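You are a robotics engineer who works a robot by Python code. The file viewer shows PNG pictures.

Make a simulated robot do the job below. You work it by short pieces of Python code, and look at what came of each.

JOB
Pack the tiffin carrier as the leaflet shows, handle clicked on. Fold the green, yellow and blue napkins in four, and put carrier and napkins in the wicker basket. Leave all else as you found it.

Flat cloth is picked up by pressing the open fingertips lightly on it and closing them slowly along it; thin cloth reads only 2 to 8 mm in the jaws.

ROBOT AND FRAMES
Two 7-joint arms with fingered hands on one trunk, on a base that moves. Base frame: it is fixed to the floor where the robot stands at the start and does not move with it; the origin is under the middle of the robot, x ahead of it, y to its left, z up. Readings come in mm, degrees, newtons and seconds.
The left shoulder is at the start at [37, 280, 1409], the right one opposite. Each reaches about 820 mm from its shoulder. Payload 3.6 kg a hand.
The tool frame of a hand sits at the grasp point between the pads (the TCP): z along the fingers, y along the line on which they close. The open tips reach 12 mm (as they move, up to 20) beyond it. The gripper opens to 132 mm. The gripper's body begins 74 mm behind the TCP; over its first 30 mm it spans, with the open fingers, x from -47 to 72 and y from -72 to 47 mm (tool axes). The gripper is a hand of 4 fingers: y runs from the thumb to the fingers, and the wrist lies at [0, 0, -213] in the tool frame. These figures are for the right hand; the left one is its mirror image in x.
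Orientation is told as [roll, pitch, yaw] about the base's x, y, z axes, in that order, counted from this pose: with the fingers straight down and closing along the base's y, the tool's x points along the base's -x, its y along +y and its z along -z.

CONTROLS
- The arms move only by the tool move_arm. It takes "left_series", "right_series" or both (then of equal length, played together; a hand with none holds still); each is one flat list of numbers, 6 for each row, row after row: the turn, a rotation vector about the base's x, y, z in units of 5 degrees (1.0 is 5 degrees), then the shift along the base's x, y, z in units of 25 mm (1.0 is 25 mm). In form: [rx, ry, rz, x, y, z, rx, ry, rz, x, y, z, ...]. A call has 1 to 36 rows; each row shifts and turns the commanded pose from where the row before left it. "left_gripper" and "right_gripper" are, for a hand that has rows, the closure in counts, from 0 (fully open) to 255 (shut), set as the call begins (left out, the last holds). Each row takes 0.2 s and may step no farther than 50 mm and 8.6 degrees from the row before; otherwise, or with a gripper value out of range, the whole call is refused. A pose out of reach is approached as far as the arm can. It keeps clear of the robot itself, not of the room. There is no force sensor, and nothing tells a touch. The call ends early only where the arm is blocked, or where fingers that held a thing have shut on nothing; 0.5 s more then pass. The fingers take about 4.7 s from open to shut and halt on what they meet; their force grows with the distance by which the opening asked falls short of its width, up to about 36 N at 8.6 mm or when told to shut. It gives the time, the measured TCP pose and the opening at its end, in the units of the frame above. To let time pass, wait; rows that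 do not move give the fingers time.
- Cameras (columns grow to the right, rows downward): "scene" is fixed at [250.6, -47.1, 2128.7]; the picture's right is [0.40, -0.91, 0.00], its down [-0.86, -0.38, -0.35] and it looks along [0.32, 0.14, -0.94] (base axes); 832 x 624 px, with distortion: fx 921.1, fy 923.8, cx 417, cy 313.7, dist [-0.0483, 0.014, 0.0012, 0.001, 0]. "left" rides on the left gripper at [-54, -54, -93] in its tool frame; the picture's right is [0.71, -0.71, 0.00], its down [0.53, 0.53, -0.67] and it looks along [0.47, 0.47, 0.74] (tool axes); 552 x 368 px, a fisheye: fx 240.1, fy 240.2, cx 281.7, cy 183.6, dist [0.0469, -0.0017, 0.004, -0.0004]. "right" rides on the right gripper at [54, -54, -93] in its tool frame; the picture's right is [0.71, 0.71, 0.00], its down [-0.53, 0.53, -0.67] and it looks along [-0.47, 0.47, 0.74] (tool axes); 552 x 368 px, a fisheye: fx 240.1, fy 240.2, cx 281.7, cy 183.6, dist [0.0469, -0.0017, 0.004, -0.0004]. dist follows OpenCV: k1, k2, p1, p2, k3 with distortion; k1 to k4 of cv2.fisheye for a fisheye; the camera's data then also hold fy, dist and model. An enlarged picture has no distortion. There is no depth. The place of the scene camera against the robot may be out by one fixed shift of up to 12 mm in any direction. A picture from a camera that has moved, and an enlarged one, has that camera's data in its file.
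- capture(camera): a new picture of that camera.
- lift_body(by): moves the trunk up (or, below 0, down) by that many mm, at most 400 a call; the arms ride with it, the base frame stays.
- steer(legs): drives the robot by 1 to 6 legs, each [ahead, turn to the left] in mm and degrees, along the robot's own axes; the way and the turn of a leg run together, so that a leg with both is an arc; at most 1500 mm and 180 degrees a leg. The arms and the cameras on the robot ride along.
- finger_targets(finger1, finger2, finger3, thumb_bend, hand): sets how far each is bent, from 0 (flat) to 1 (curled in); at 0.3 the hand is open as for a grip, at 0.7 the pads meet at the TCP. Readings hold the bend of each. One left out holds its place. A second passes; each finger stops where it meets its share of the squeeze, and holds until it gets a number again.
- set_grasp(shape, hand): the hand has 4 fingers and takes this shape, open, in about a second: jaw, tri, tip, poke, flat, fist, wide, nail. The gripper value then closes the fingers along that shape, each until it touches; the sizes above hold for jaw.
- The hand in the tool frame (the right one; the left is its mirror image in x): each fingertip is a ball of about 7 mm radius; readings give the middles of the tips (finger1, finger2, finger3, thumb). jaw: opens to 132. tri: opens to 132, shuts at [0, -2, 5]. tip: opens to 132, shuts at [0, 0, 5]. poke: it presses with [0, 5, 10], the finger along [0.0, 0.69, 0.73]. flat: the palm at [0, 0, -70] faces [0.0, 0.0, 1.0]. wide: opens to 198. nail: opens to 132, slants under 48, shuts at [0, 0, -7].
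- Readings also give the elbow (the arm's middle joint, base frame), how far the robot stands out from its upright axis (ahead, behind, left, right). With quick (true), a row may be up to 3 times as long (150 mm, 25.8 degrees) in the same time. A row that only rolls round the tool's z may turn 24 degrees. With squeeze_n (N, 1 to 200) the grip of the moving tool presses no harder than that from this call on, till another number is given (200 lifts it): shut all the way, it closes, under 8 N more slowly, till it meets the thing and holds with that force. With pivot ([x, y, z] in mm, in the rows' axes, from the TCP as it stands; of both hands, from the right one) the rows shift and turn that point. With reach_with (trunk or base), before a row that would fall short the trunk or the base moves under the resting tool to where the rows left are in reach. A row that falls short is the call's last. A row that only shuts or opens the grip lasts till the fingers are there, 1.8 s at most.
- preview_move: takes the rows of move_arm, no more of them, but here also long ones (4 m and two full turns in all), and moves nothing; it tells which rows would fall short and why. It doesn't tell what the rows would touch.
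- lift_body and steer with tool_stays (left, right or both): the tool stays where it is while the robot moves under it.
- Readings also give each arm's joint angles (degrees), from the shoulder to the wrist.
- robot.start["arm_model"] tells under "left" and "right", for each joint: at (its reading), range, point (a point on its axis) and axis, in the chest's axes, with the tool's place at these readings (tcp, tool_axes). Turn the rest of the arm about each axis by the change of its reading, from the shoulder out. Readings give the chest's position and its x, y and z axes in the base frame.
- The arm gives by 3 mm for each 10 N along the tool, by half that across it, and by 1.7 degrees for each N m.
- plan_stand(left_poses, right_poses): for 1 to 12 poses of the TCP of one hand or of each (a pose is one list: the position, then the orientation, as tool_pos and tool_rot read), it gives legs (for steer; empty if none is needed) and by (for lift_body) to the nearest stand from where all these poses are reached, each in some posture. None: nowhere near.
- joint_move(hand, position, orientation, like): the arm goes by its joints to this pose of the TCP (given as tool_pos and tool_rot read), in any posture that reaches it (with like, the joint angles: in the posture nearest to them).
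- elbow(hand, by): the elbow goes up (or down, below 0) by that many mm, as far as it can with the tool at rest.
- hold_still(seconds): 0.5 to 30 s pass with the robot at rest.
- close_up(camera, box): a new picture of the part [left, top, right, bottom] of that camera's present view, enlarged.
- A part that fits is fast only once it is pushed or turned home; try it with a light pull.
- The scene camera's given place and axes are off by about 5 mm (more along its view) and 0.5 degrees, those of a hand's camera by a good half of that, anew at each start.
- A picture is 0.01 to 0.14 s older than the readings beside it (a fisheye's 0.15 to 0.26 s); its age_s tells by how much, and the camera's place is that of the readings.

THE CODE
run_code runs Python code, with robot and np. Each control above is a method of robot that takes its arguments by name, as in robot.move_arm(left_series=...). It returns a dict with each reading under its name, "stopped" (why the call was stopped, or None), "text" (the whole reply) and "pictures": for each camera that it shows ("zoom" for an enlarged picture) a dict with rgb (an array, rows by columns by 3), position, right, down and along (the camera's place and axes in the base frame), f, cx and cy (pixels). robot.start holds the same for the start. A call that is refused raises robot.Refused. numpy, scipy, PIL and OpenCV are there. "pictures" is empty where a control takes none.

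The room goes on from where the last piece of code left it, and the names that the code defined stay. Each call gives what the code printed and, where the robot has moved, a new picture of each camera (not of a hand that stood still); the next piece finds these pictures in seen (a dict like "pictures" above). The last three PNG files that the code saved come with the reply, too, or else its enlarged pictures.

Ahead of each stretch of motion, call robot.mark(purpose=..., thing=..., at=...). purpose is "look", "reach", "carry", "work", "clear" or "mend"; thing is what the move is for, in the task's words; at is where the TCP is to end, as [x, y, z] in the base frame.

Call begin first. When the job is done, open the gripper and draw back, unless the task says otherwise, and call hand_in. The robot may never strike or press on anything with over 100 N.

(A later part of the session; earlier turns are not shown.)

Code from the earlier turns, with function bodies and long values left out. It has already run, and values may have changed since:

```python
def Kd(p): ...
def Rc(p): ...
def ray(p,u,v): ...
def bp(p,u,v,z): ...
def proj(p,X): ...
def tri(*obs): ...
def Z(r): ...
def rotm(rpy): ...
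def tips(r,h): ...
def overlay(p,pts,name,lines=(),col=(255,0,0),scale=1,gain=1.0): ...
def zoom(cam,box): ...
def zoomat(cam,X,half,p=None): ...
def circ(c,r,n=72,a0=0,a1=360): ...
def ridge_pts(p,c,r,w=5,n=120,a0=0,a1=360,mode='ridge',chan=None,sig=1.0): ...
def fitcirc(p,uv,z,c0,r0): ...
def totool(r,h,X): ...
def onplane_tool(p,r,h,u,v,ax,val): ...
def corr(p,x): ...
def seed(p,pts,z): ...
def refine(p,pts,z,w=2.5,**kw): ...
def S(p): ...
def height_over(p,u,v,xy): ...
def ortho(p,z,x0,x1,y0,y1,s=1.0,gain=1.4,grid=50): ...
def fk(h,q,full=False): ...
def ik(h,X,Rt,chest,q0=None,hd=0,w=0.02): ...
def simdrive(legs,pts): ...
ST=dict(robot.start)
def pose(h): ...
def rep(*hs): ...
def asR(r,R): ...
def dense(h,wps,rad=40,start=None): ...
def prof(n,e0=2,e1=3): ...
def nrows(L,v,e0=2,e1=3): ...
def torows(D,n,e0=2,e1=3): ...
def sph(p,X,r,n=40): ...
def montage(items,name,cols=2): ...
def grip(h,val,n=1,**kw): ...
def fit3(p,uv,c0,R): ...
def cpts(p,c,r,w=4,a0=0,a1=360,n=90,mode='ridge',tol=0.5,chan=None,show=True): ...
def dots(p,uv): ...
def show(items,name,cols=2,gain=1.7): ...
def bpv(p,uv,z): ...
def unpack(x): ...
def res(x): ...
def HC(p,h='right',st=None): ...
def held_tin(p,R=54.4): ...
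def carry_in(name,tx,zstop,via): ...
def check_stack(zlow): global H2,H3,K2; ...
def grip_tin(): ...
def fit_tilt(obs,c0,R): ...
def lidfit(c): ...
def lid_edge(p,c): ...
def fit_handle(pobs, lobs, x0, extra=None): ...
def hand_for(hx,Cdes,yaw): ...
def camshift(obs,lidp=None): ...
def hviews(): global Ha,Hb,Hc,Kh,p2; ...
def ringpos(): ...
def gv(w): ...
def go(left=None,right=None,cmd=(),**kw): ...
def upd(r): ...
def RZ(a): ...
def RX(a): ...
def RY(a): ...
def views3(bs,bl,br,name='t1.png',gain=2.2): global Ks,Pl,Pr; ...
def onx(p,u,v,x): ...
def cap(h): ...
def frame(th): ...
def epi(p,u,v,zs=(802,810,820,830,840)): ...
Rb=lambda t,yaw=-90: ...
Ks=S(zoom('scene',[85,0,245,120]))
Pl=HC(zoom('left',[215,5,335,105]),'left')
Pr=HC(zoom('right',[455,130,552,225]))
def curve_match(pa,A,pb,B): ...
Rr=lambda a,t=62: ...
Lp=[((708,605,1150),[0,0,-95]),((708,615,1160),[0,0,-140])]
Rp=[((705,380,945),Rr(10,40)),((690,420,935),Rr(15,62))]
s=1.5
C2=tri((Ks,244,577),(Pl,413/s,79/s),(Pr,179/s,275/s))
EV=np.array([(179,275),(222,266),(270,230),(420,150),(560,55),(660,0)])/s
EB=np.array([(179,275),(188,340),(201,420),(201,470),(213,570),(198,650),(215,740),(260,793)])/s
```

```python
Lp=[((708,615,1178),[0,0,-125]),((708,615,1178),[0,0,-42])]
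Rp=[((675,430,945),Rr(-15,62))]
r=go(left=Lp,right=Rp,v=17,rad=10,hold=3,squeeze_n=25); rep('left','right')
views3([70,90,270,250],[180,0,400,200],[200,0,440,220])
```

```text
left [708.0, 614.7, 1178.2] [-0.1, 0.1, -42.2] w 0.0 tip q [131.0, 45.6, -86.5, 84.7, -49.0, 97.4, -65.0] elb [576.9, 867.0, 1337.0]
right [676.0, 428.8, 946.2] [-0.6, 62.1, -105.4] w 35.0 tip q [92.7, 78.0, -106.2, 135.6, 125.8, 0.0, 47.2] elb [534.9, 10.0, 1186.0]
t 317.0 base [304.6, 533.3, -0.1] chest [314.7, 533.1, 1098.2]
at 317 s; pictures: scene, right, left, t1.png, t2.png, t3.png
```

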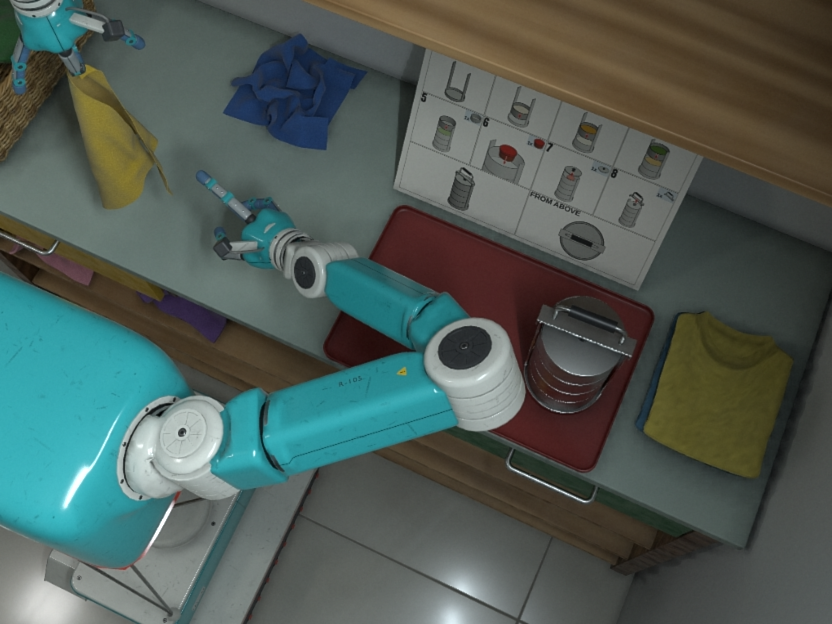

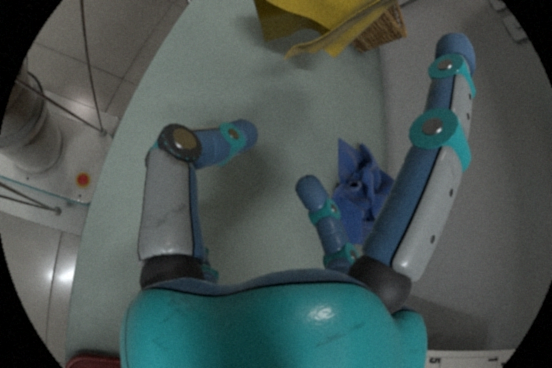

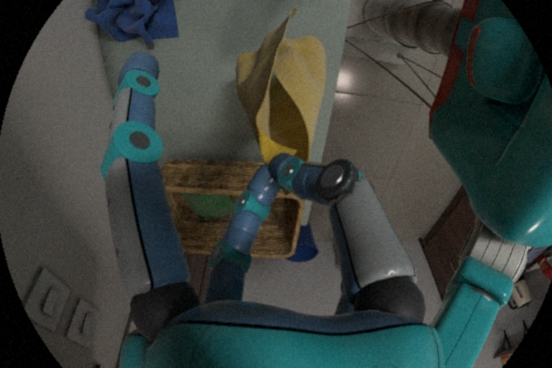

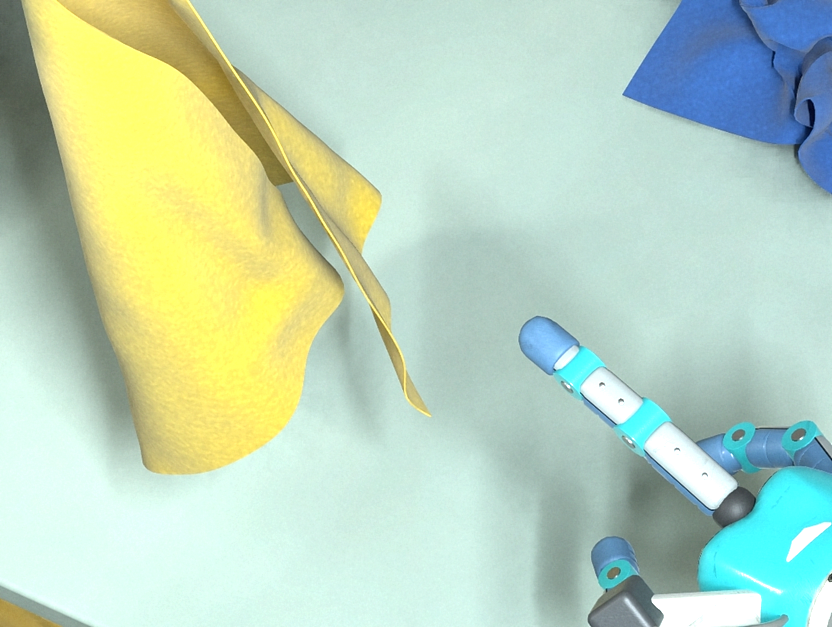

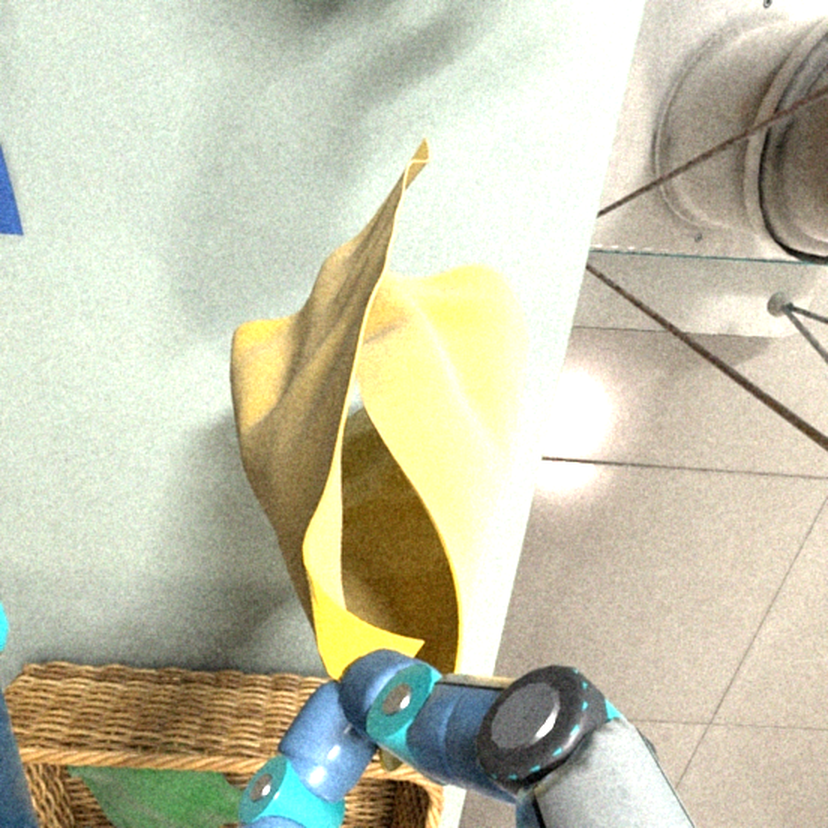

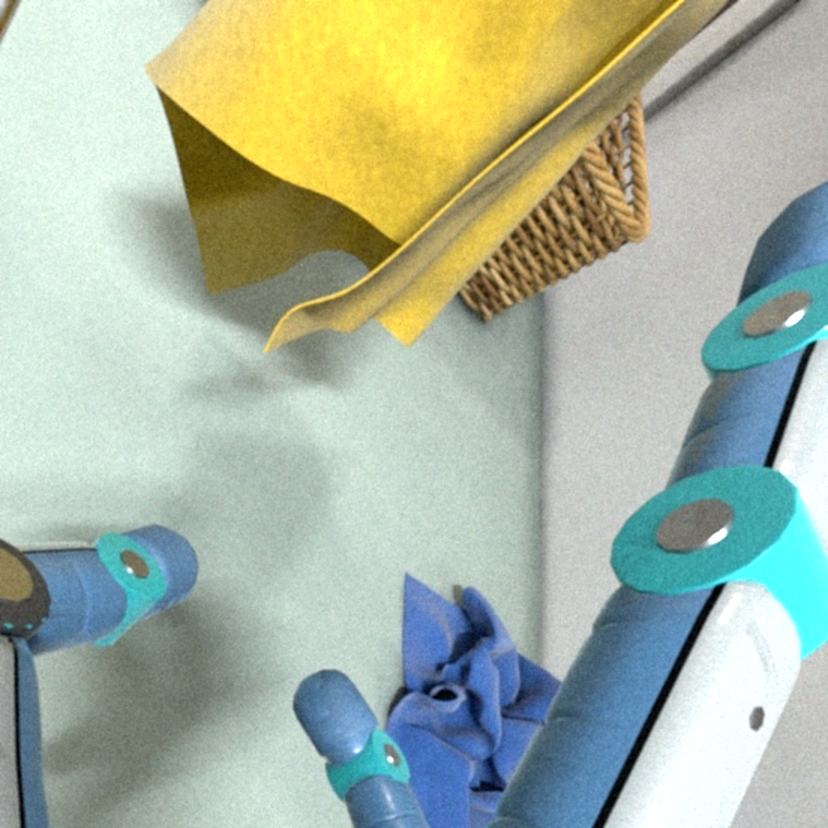

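```python
views3([130,130,210,210],[255,0,325,70],[255,0,355,80])
```

```text
at 321 s; pictures: t1.png, t2.png, t3.png
```

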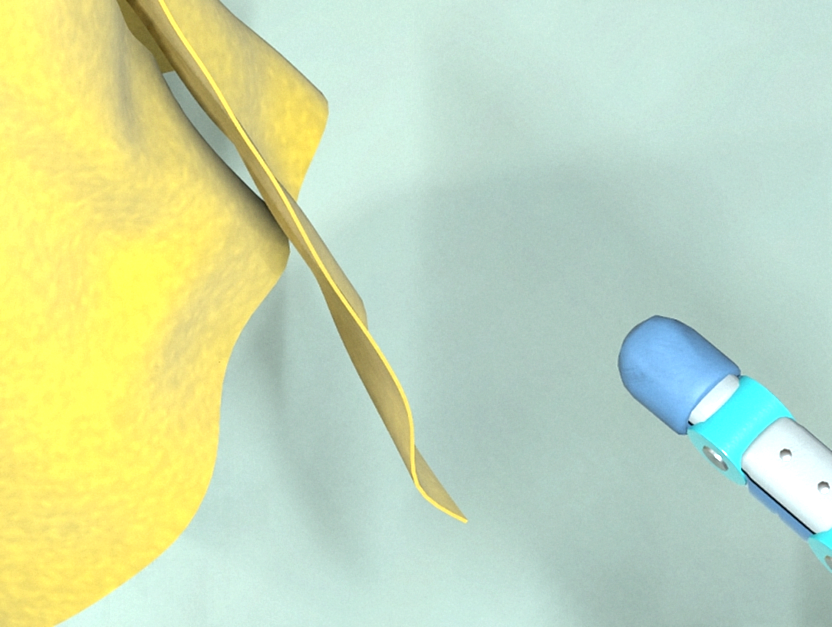

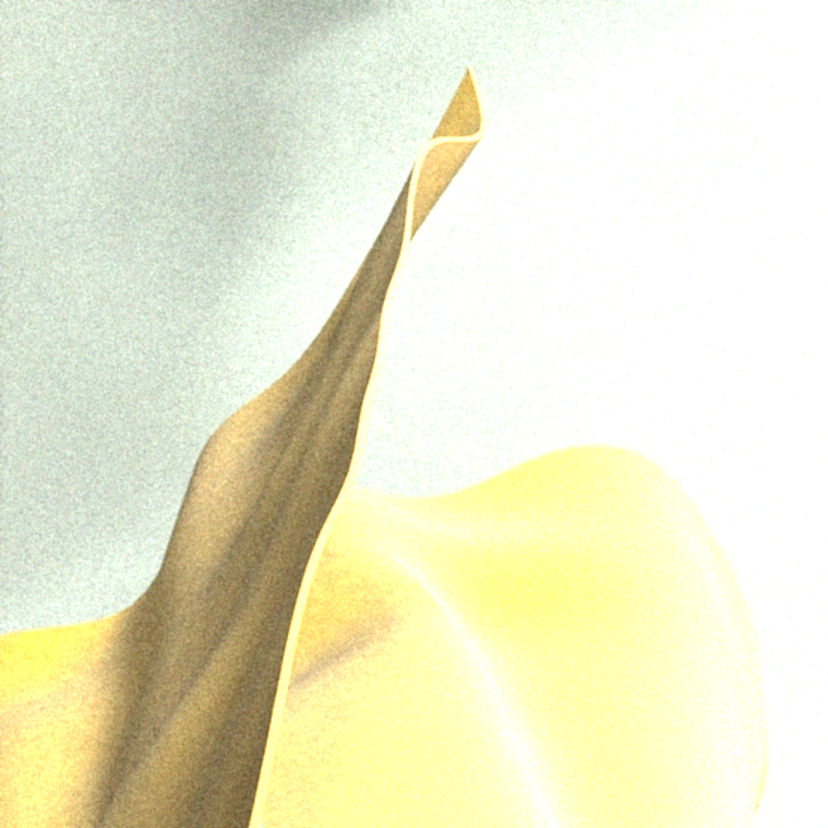

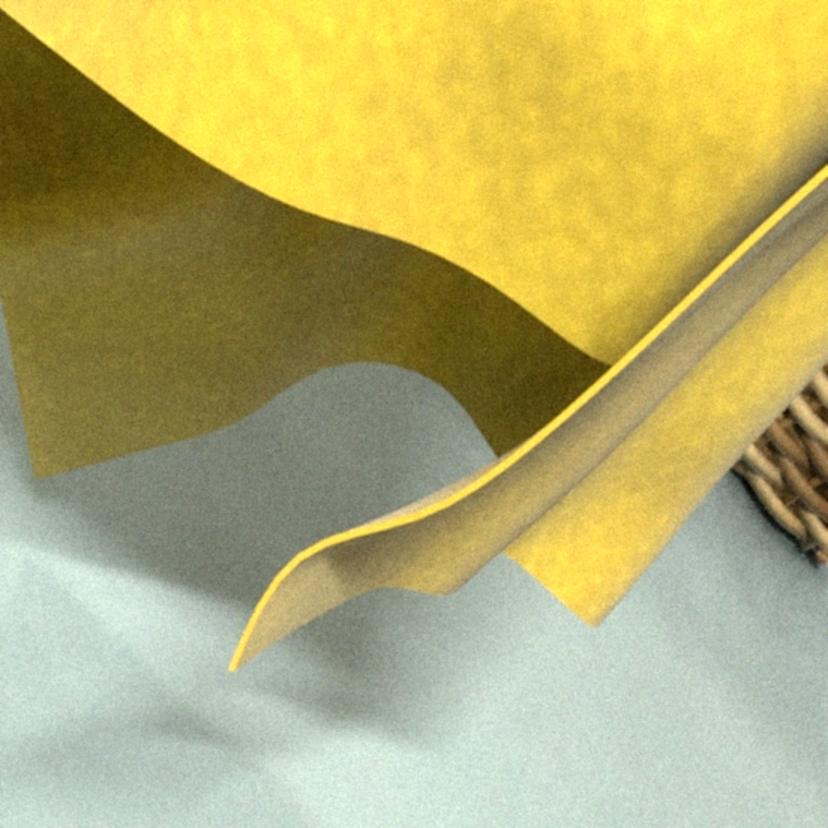

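```python
s=1.5
C2=tri((Ks,467,521),(Pl,468/s,68/s),(Pr,232/s,671/s)); print(C2); print(tri((Ks,467,521),(Pr,232/s,671/s)),tri((Pl,468/s,68/s),(Pr,232/s,671/s)))
print('kink',tri((Ks,416,482),(Pl,482/s,133/s),(Pr,295/s,558/s)))
print('kink2',tri((Ks,408,410),(Pl,422/s,155/s),(Pr,440/s,505/s)))
print('bottom',tri((Ks,366,315),(Pl,210/s,438/s),(Pr,450/s,594/s)))
c=C2[0]
hdir=np.array([0.42,0.91,0])
G=c+hdir*15+np.array([-2,0,15]); print(G)
for a in (-25,-15,-5):
  for t in (62,72):
    q=ik('right',G,Rr(a,t),np.array([314.5,533,1099]),q0=np.array(ST['right_joint angles'])); print(a,t,np.round(q[0]),q[1],q[2][3])
```

```text
(array([688.9, 539.6, 908.9]), [0.9, 3.3, 3.8])
(array([685.6, 537. , 913.1]), [2.0, 2.0]) (array([688.9, 540.1, 909.2]), [3.5, 3.5])
kink (array([687.3, 546.1, 921.2]), [0.8, 2.9, 3.7])
kink2 (array([695.5, 548.4, 935.3]), [1.0, 3.3, 3.9])
bottom (array([723.9, 583.6, 903.8]), [2.8, 3.8, 3.8])
[693.2 553.2 923.9]
-25 62 [ 107.   42. -119.  130.  160.   35.   36.] 0.018097639428141576 [ 637.9  175.2 1224.1]
-25 72 [  92.   46. -112.  130.  149.   39.   32.] 0.016270915100028895 [ 640.2  136.7 1158.3]
-15 62 [ 103.   46. -117.  125.  145.   21.   43.] 0.014361726235466934 [ 634.2  152.1 1212.3]
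-15 72 [  88.   50. -108.  125.  134.   22.   41.] 0.009418720466840055 [ 631.2  114.1 1146. ]
-5 62 [  92.   50. -104.  119.  128.    1.   49.] 0.003414732018778057 [ 630.5  117.7 1165.5]
-5 72 [  91.   49. -110.  118.   88.   17.   86.] 0.05782847458877376 [ 632.4  118.9 1156.5]
at 321 s; pictures: none, as the robot has not moved
```

```python
hdir=np.array([0.45,0.89,0])
G=np.array([695,552,924.])
Rg=Rr(-10,62)
r=go(right=[(G-hdir*42+[0,0,6],Rg)],v=20); rep('right')
views3([130,130,230,220],[245,0,335,80],[215,60,365,210])
```

```text
right [675.7, 515.0, 929.9] [0.5, 61.8, -99.6] w 35.0 tip q [103.5, 56.7, -115.7, 129.6, 132.1, 12.1, 47.6] elb [612.0, 102.0, 1207.2]
t 323.5 base [304.6, 533.3, -0.1] chest [314.8, 533.1, 1098.2]
at 324 s; pictures: scene, right, t1.png, t2.png, t3.png
```

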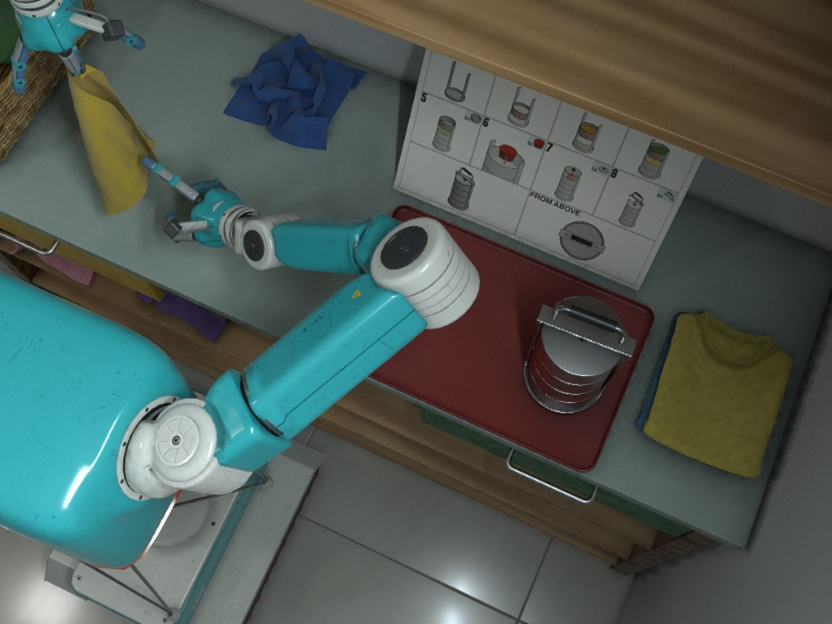

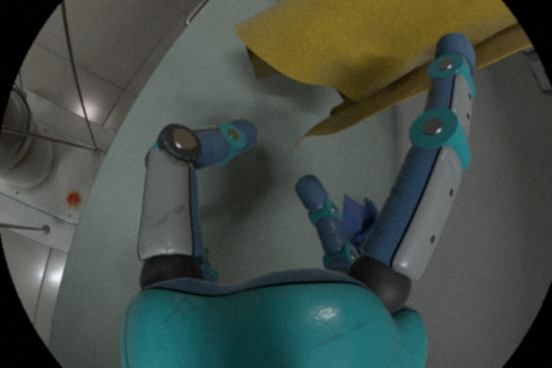

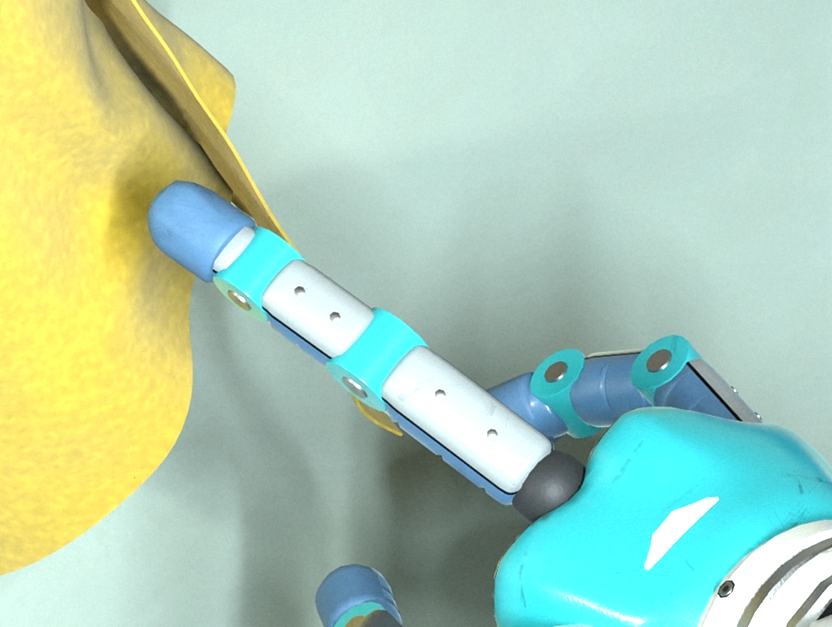

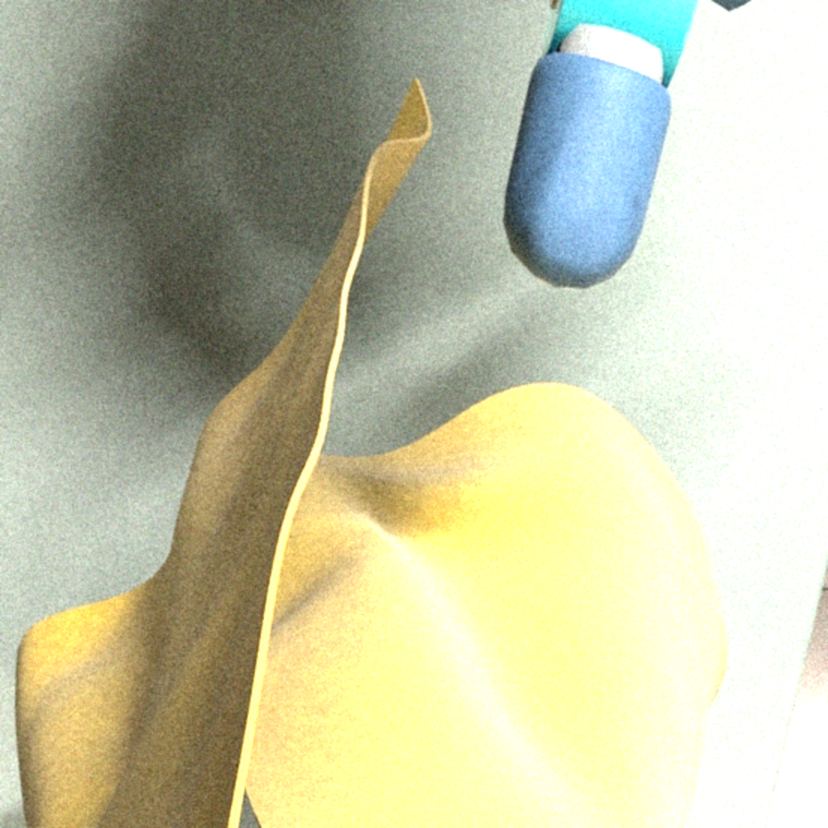

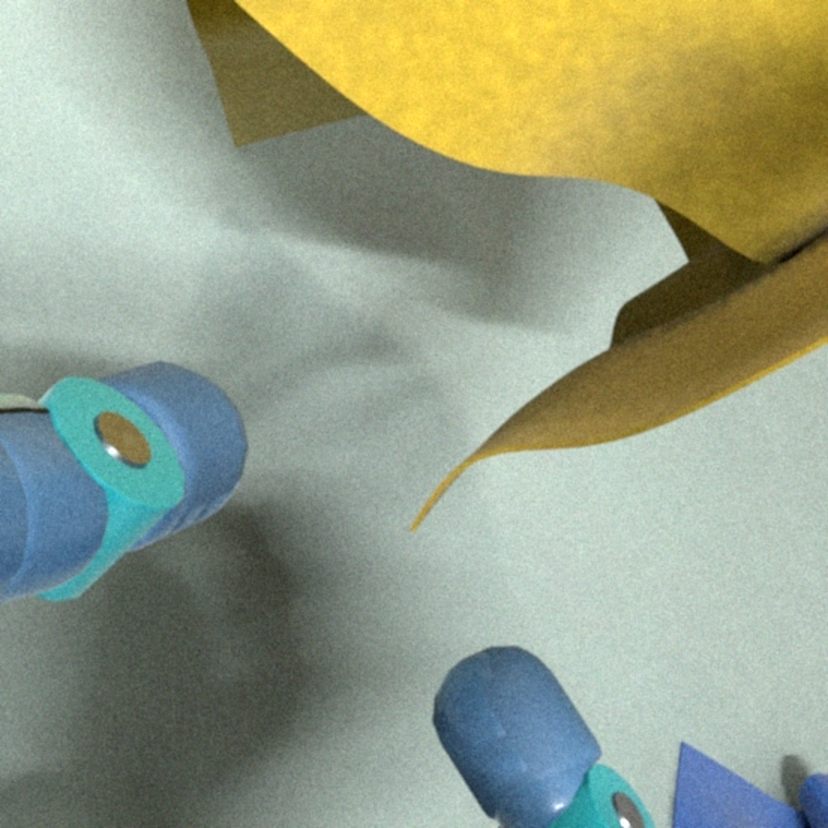

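```python
s=1.5
C2=tri((Ks,403,434),(Pl,417/s,79/s),(Pr,413/s,529/s)); print(C2, tri((Ks,403,434),(Pr,413/s,529/s)), tri((Pl,417/s,79/s),(Pr,413/s,529/s)))
print(np.round(tips(ST,'right')))
c=tri((Pl,417/s,79/s),(Pr,413/s,529/s))[0]
G=c+np.array([5,16,15.])-Rg[:,2]*4; print(G)
r=go(right=[(G,Rr(-10,66))],v=12); rep('right')
Pr=HC(zoom('right',[215,60,365,210])); overlay(Pr,[],'t1.png',gain=2.2,scale=1.5)
r=grip('right',255,squeeze_n=25); rep('right')
Pr=HC(zoom('right',[215,60,365,210])); overlay(Pr,[],'t2.png',gain=2.2,scale=1.5)
Pl=HC(zoom('left',[215,0,345,130]),'left'); overlay(Pl,[],'t3.png',gain=2,scale=1.5)
```

```text
(array([697. , 542.1, 904.9]), [0.7, 2.8, 3.5]) (array([698.9, 546.1, 899.7]), [1.9, 1.9]) (array([696.7, 542.2, 905. ]), [3.1, 3.1])
[[ 682.  551. 1019.]
 [ 700.  515.  928.]
 [ 668.  470.  853.]
 [ 653.  524.  928.]]
[701.  554.7 921.9]
right [701.5, 554.5, 922.5] [0.2, 66.1, -99.9] w 35.0 tip q [96.2, 50.3, -108.3, 121.0, 128.8, 11.9, 49.6] elb [633.1, 123.1, 1168.9]
t 327.2 base [304.6, 533.3, -0.1] chest [314.7, 533.2, 1098.2]
right [701.3, 554.0, 921.6] [0.2, 66.1, -99.9] w 0.0 tip q [96.2, 50.3, -108.5, 121.1, 128.8, 12.1, 49.5] elb [633.0, 122.9, 1168.0]
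t 330.2 base [304.6, 533.3, -0.1] chest [314.8, 533.1, 1098.2]
at 331 s; pictures: scene, right, t1.png, t2.png, t3.png
```

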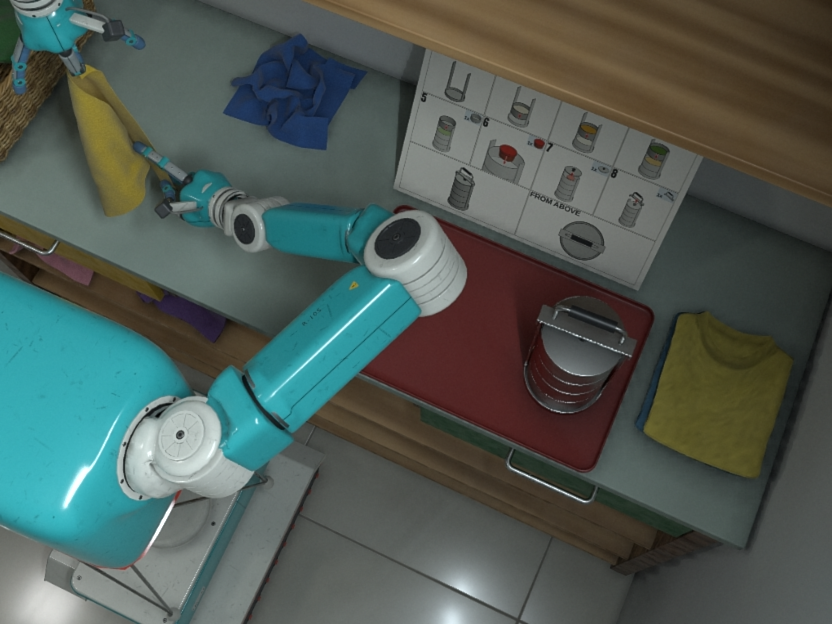

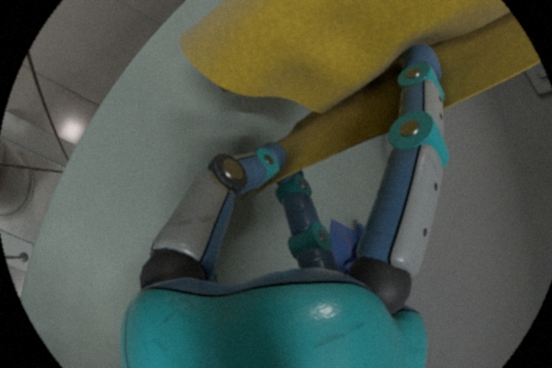

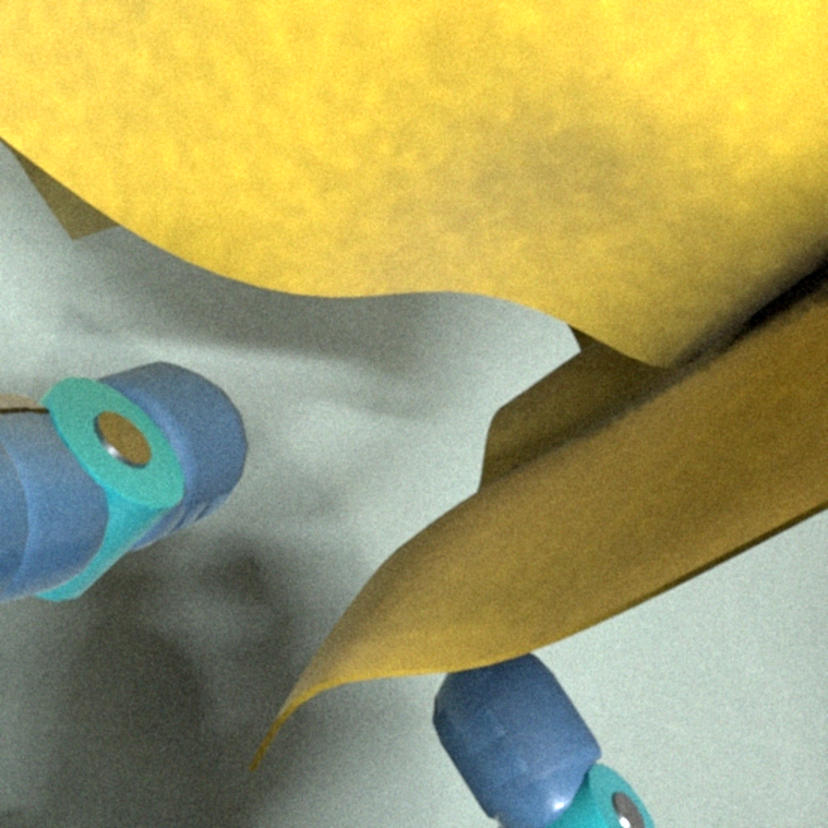

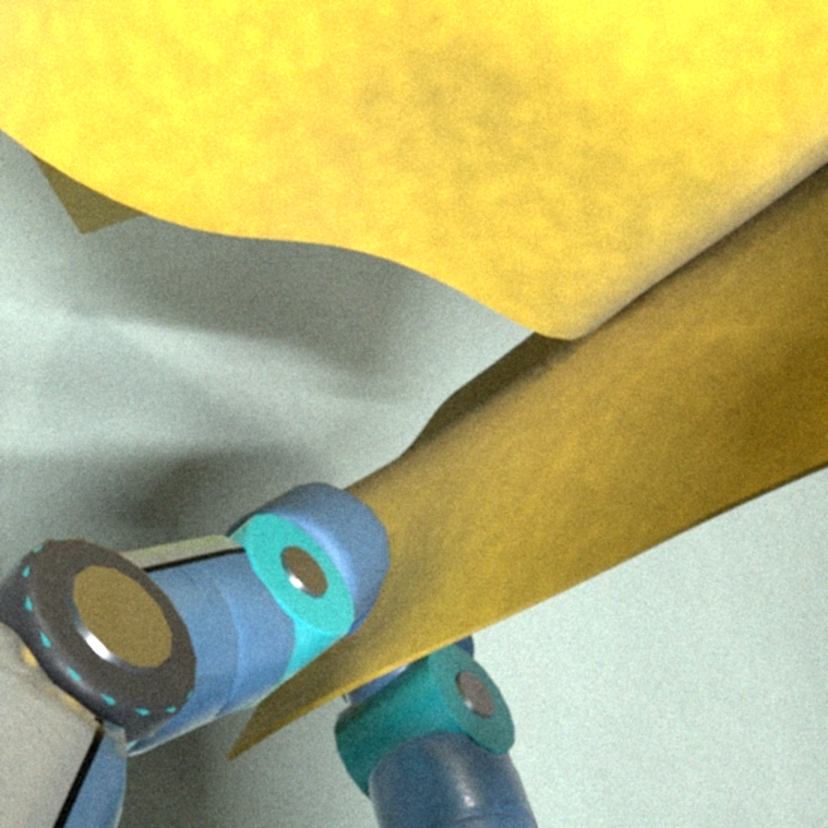

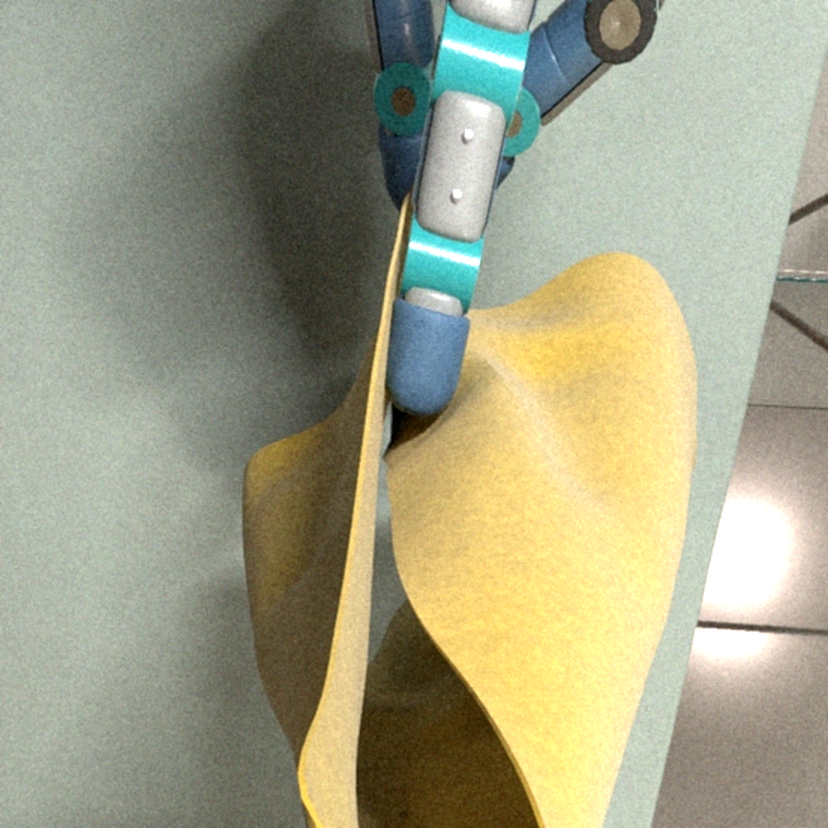

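```python
robot.mark(purpose='work',thing='yellow napkin (spread it out)',at=[868,658,884])
Lp=[((680,645,1165),[0,0,-65]),((635,660,1105),[0,0,-90])]
Rp=[((675,460,1000),Rr(-5,40)),((635,412,1105),Rr(0,0))]
go(left=Lp,right=Rp,v=26,dry=True)
Ds={h:dense(h,w,40) for h,w in (('left',Lp),('right',Rp))}
n=20; rows={h:torows(D,n,2,3) for h,D in Ds.items()}
P={h:np.array(ST[h+'_tool_pos'])+np.cumsum(rows[h][:,3:]*25,0) for h in rows}
print(np.round(np.linalg.norm(P['left']-P['right'],axis=1)))
```

```text
every row is in reach
left fingertips at the last pose, as now bent (base frame): [[634.0, 581.0, 1102.0], [640.0, 660.0, 1100.0], [634.0, 735.0, 1101.0], [632.0, 660.0, 1101.0]]
right fingertips at the last pose, as now bent (base frame): [[635.0, 492.0, 1103.0], [639.0, 412.0, 1096.0], [635.0, 336.0, 1101.0], [631.0, 412.0, 1098.0]] 16
[261. 256. 250. 245. 243. 242. 242. 242. 241. 239. 236. 234. 233. 232. 234. 236. 240. 244. 246. 248.]
at 331 s; pictures: scene
```

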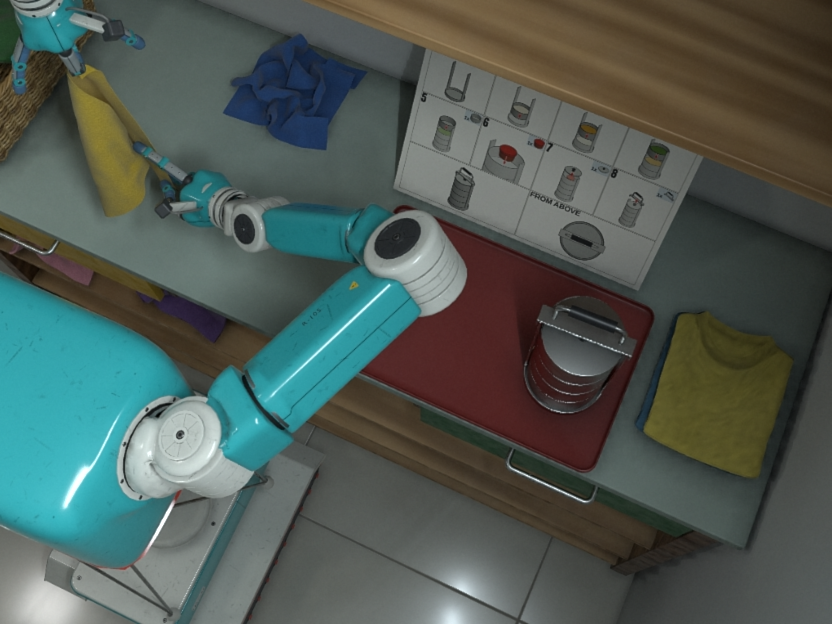

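```python
Lp=[((680,645,1165),[0,0,-65]),((635,658,1105),[0,0,-90])]
Rp=[((675,460,1000),Rr(-5,40)),((635,415,1105),Rr(0,0))]
r=go(left=Lp,right=Rp,v=24,squeeze_n=25); rep('left','right')
views3([0,60,330,330],[130,0,460,280],[130,0,460,280])
```

```text
left [634.8, 658.6, 1105.1] [0.1, -0.1, -89.9] w 0.0 tip q [120.6, 58.2, -76.9, 115.2, -54.1, 90.4, -96.6] elb [575.9, 942.0, 1300.0]
right [634.7, 414.9, 1105.8] [-0.2, -0.3, -90.1] w 0.0 tip q [146.2, 55.4, -109.2, 114.0, 139.9, -74.0, 68.3] elb [512.1, 159.9, 1380.2]
t 334.7 base [304.6, 533.3, -0.1] chest [314.4, 533.1, 1099.2]
at 335 s; pictures: scene, right, left, t1.png, t2.png, t3.png
```

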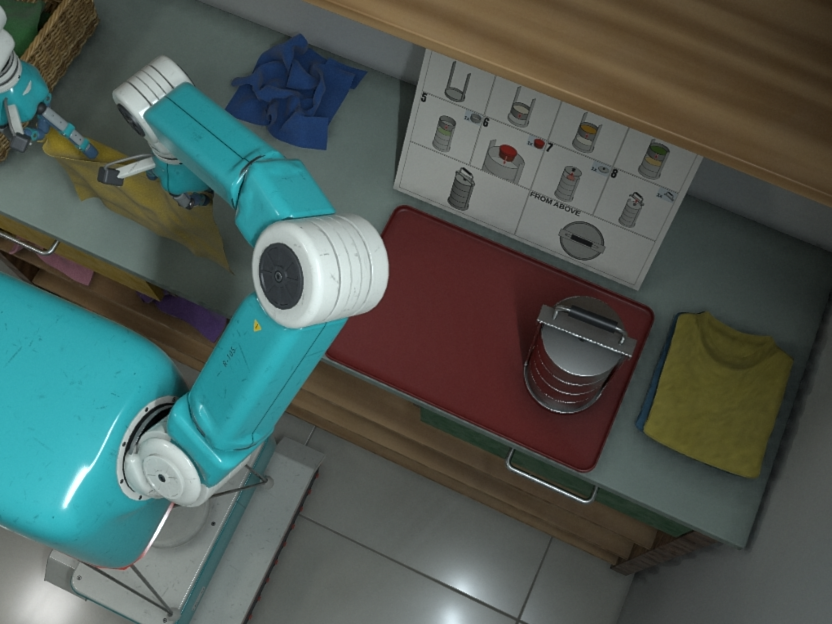

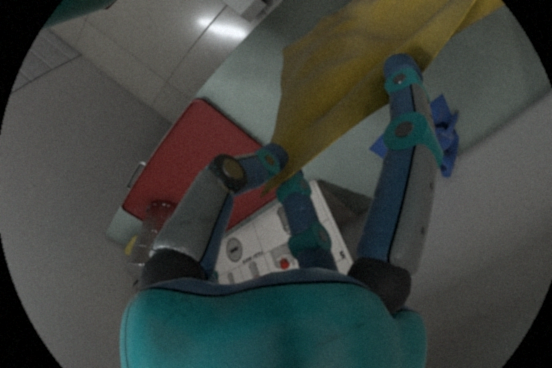

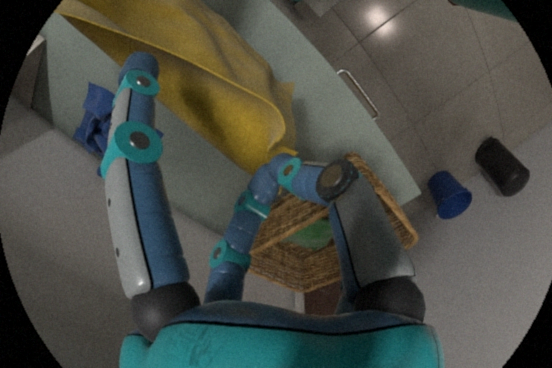

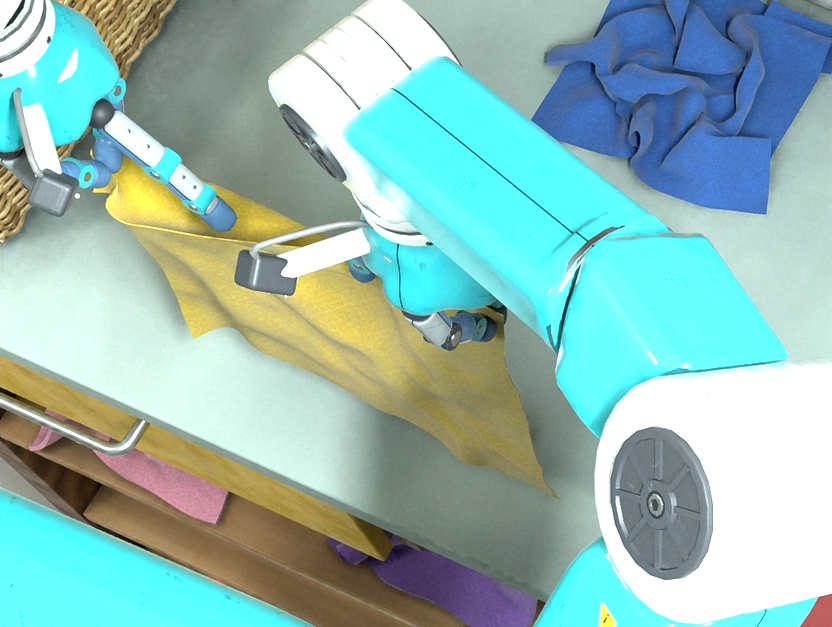

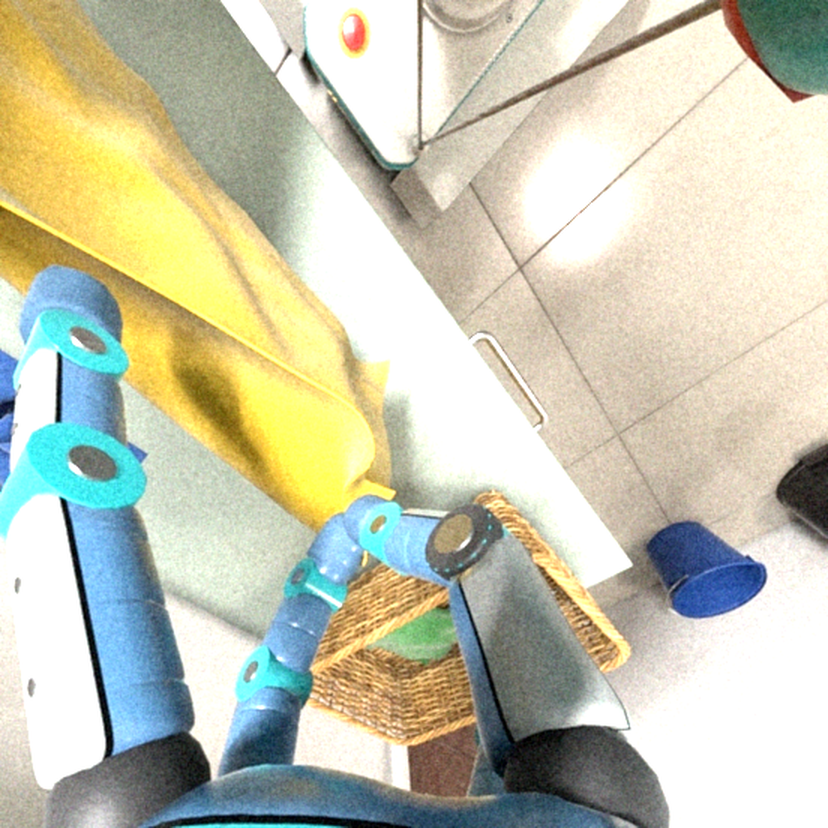

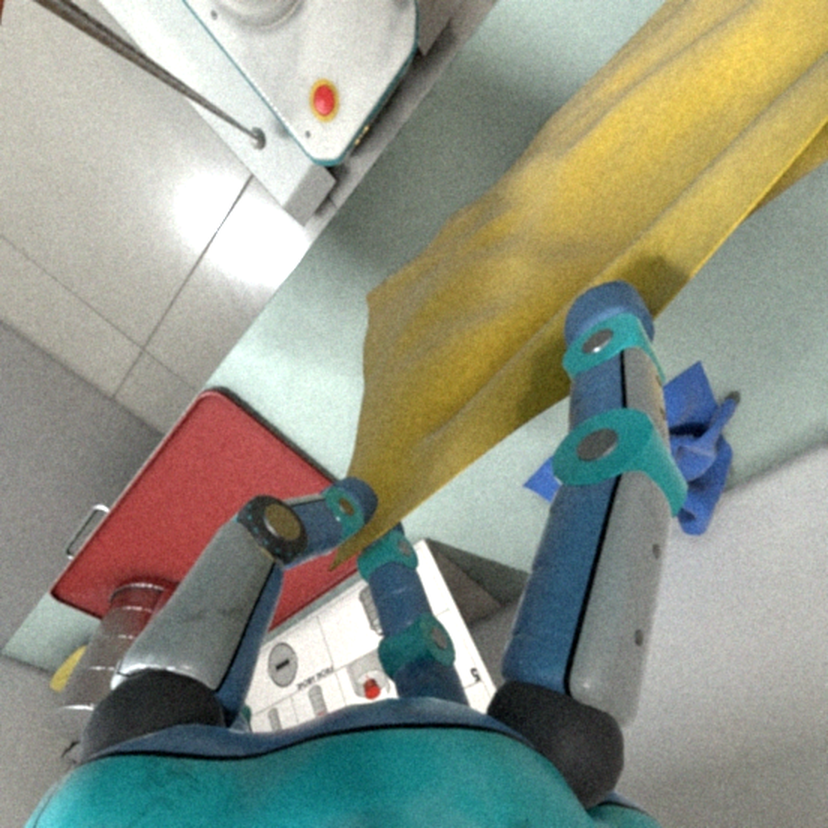

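```python
Lp=[((645,660,1078),None),((720,661,1010),[0,0,-92]),((868,661,884),[0,0,-95])]
Rp=[((645,413,1078),None),((720,412,1010),None),((868,412,884),Rr(0,0))]
r=go(left=Lp,right=Rp,v=20,rad=50,squeeze_n=25); rep('left','right')
Ks=S(zoom('scene',[30,60,330,300])); Pl=cap('left'); Pr=cap('right')
ortho(Ks,802,580,940,330,750,2,gain=2).save('t1.png')
ortho(Pl,802,580,940,330,750,2,gain=2.2).save('t2.png');ortho(Pr,802,580,940,330,750,2,gain=2).save('t3.png')
```

```text
left [868.1, 660.7, 882.9] [-0.1, 0.1, -95.0] w 0.0 tip q [95.3, 33.6, -89.9, 66.4, -77.1, 78.6, -135.1] elb [663.1, 858.0, 1149.2]
right [867.7, 412.3, 883.0] [-0.1, 0.3, -90.1] w 0.0 tip q [108.4, 29.9, -115.3, 65.8, 126.3, -64.9, 43.8] elb [656.0, 243.1, 1204.0]
t 341.4 base [304.6, 533.3, -0.1] chest [314.8, 532.9, 1098.6]
at 341 s; pictures: scene, right, left, t1.png, t2.png, t3.png
```

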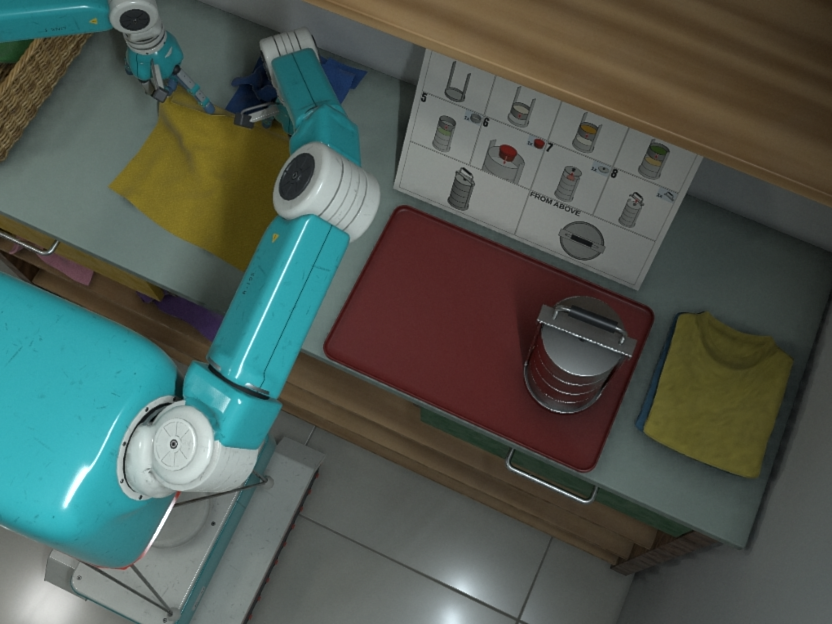

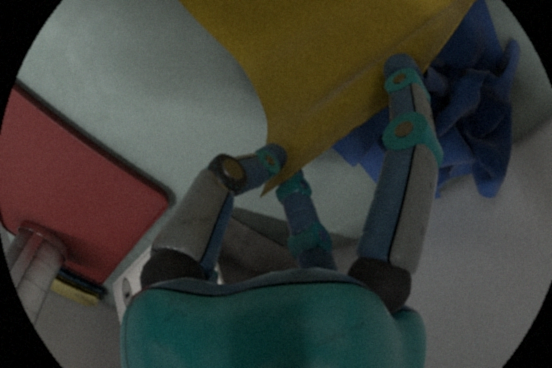

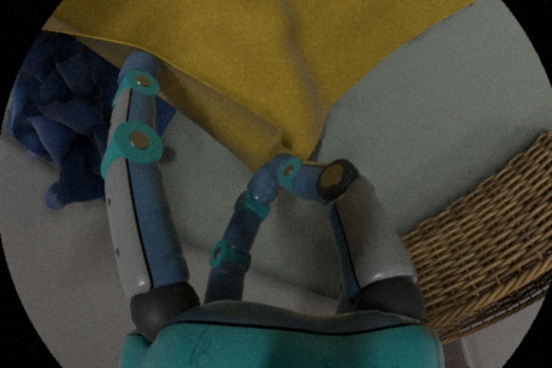

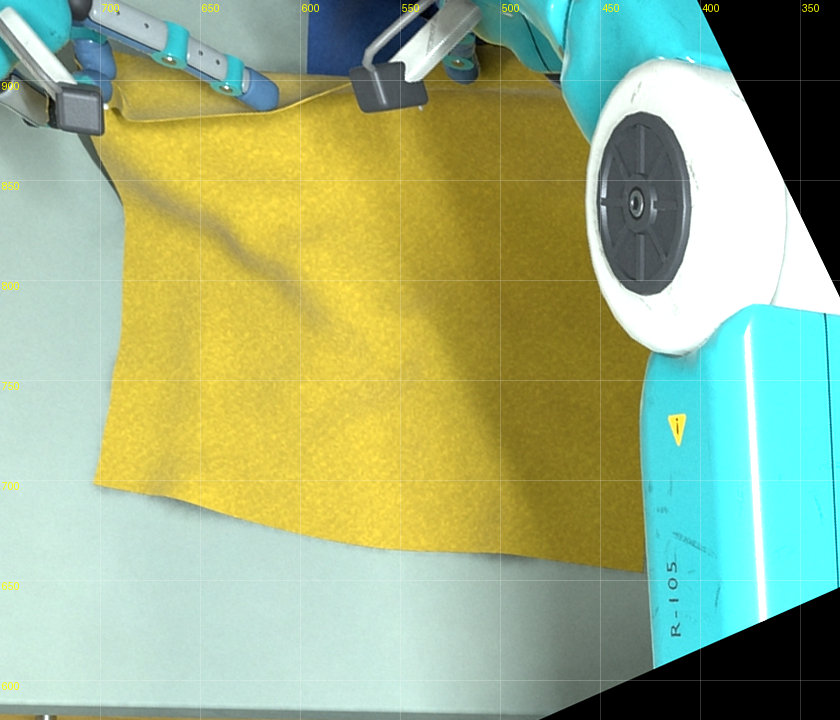

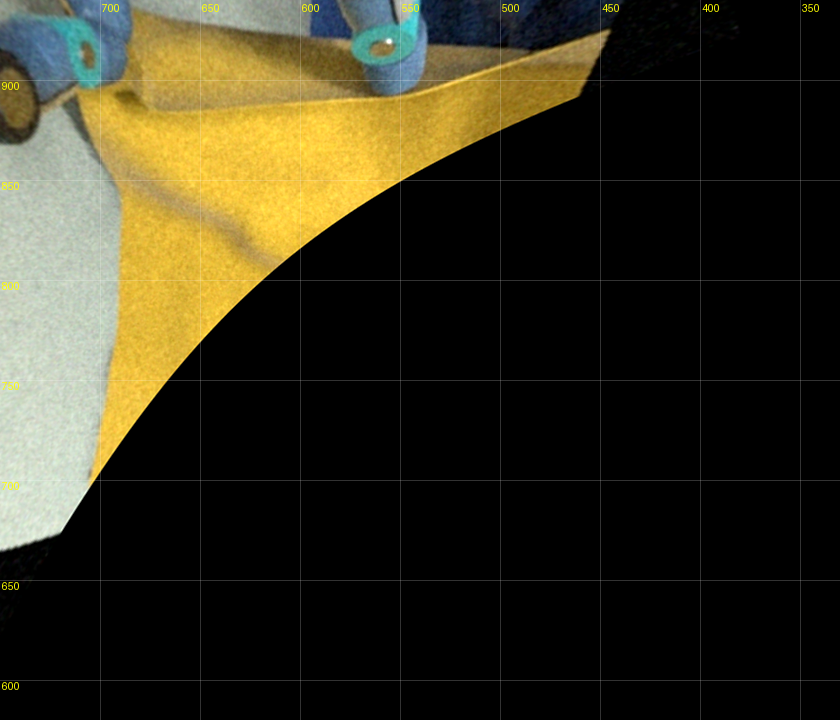

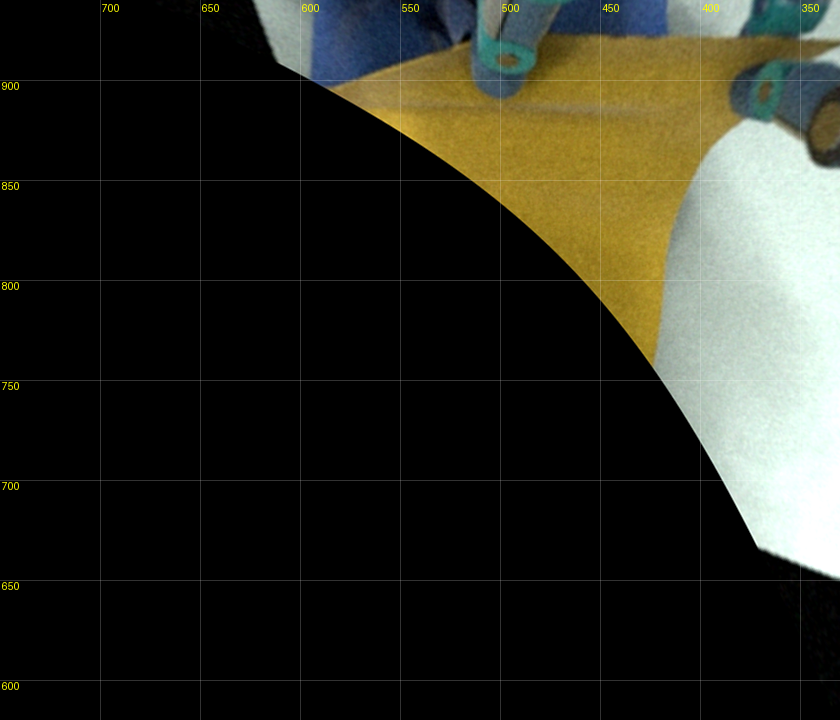

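```python
Pl=HC(zoom('left',[220,90,370,220]),'left'); overlay(Pl,[],'t2.png',gain=2.4,scale=1.5)
K2=S(zoom('scene',[140,70,230,140])); overlay(K2,[],'t1.png',gain=2.2)
```

```text
at 341 s; pictures: t2.png, t1.png
```

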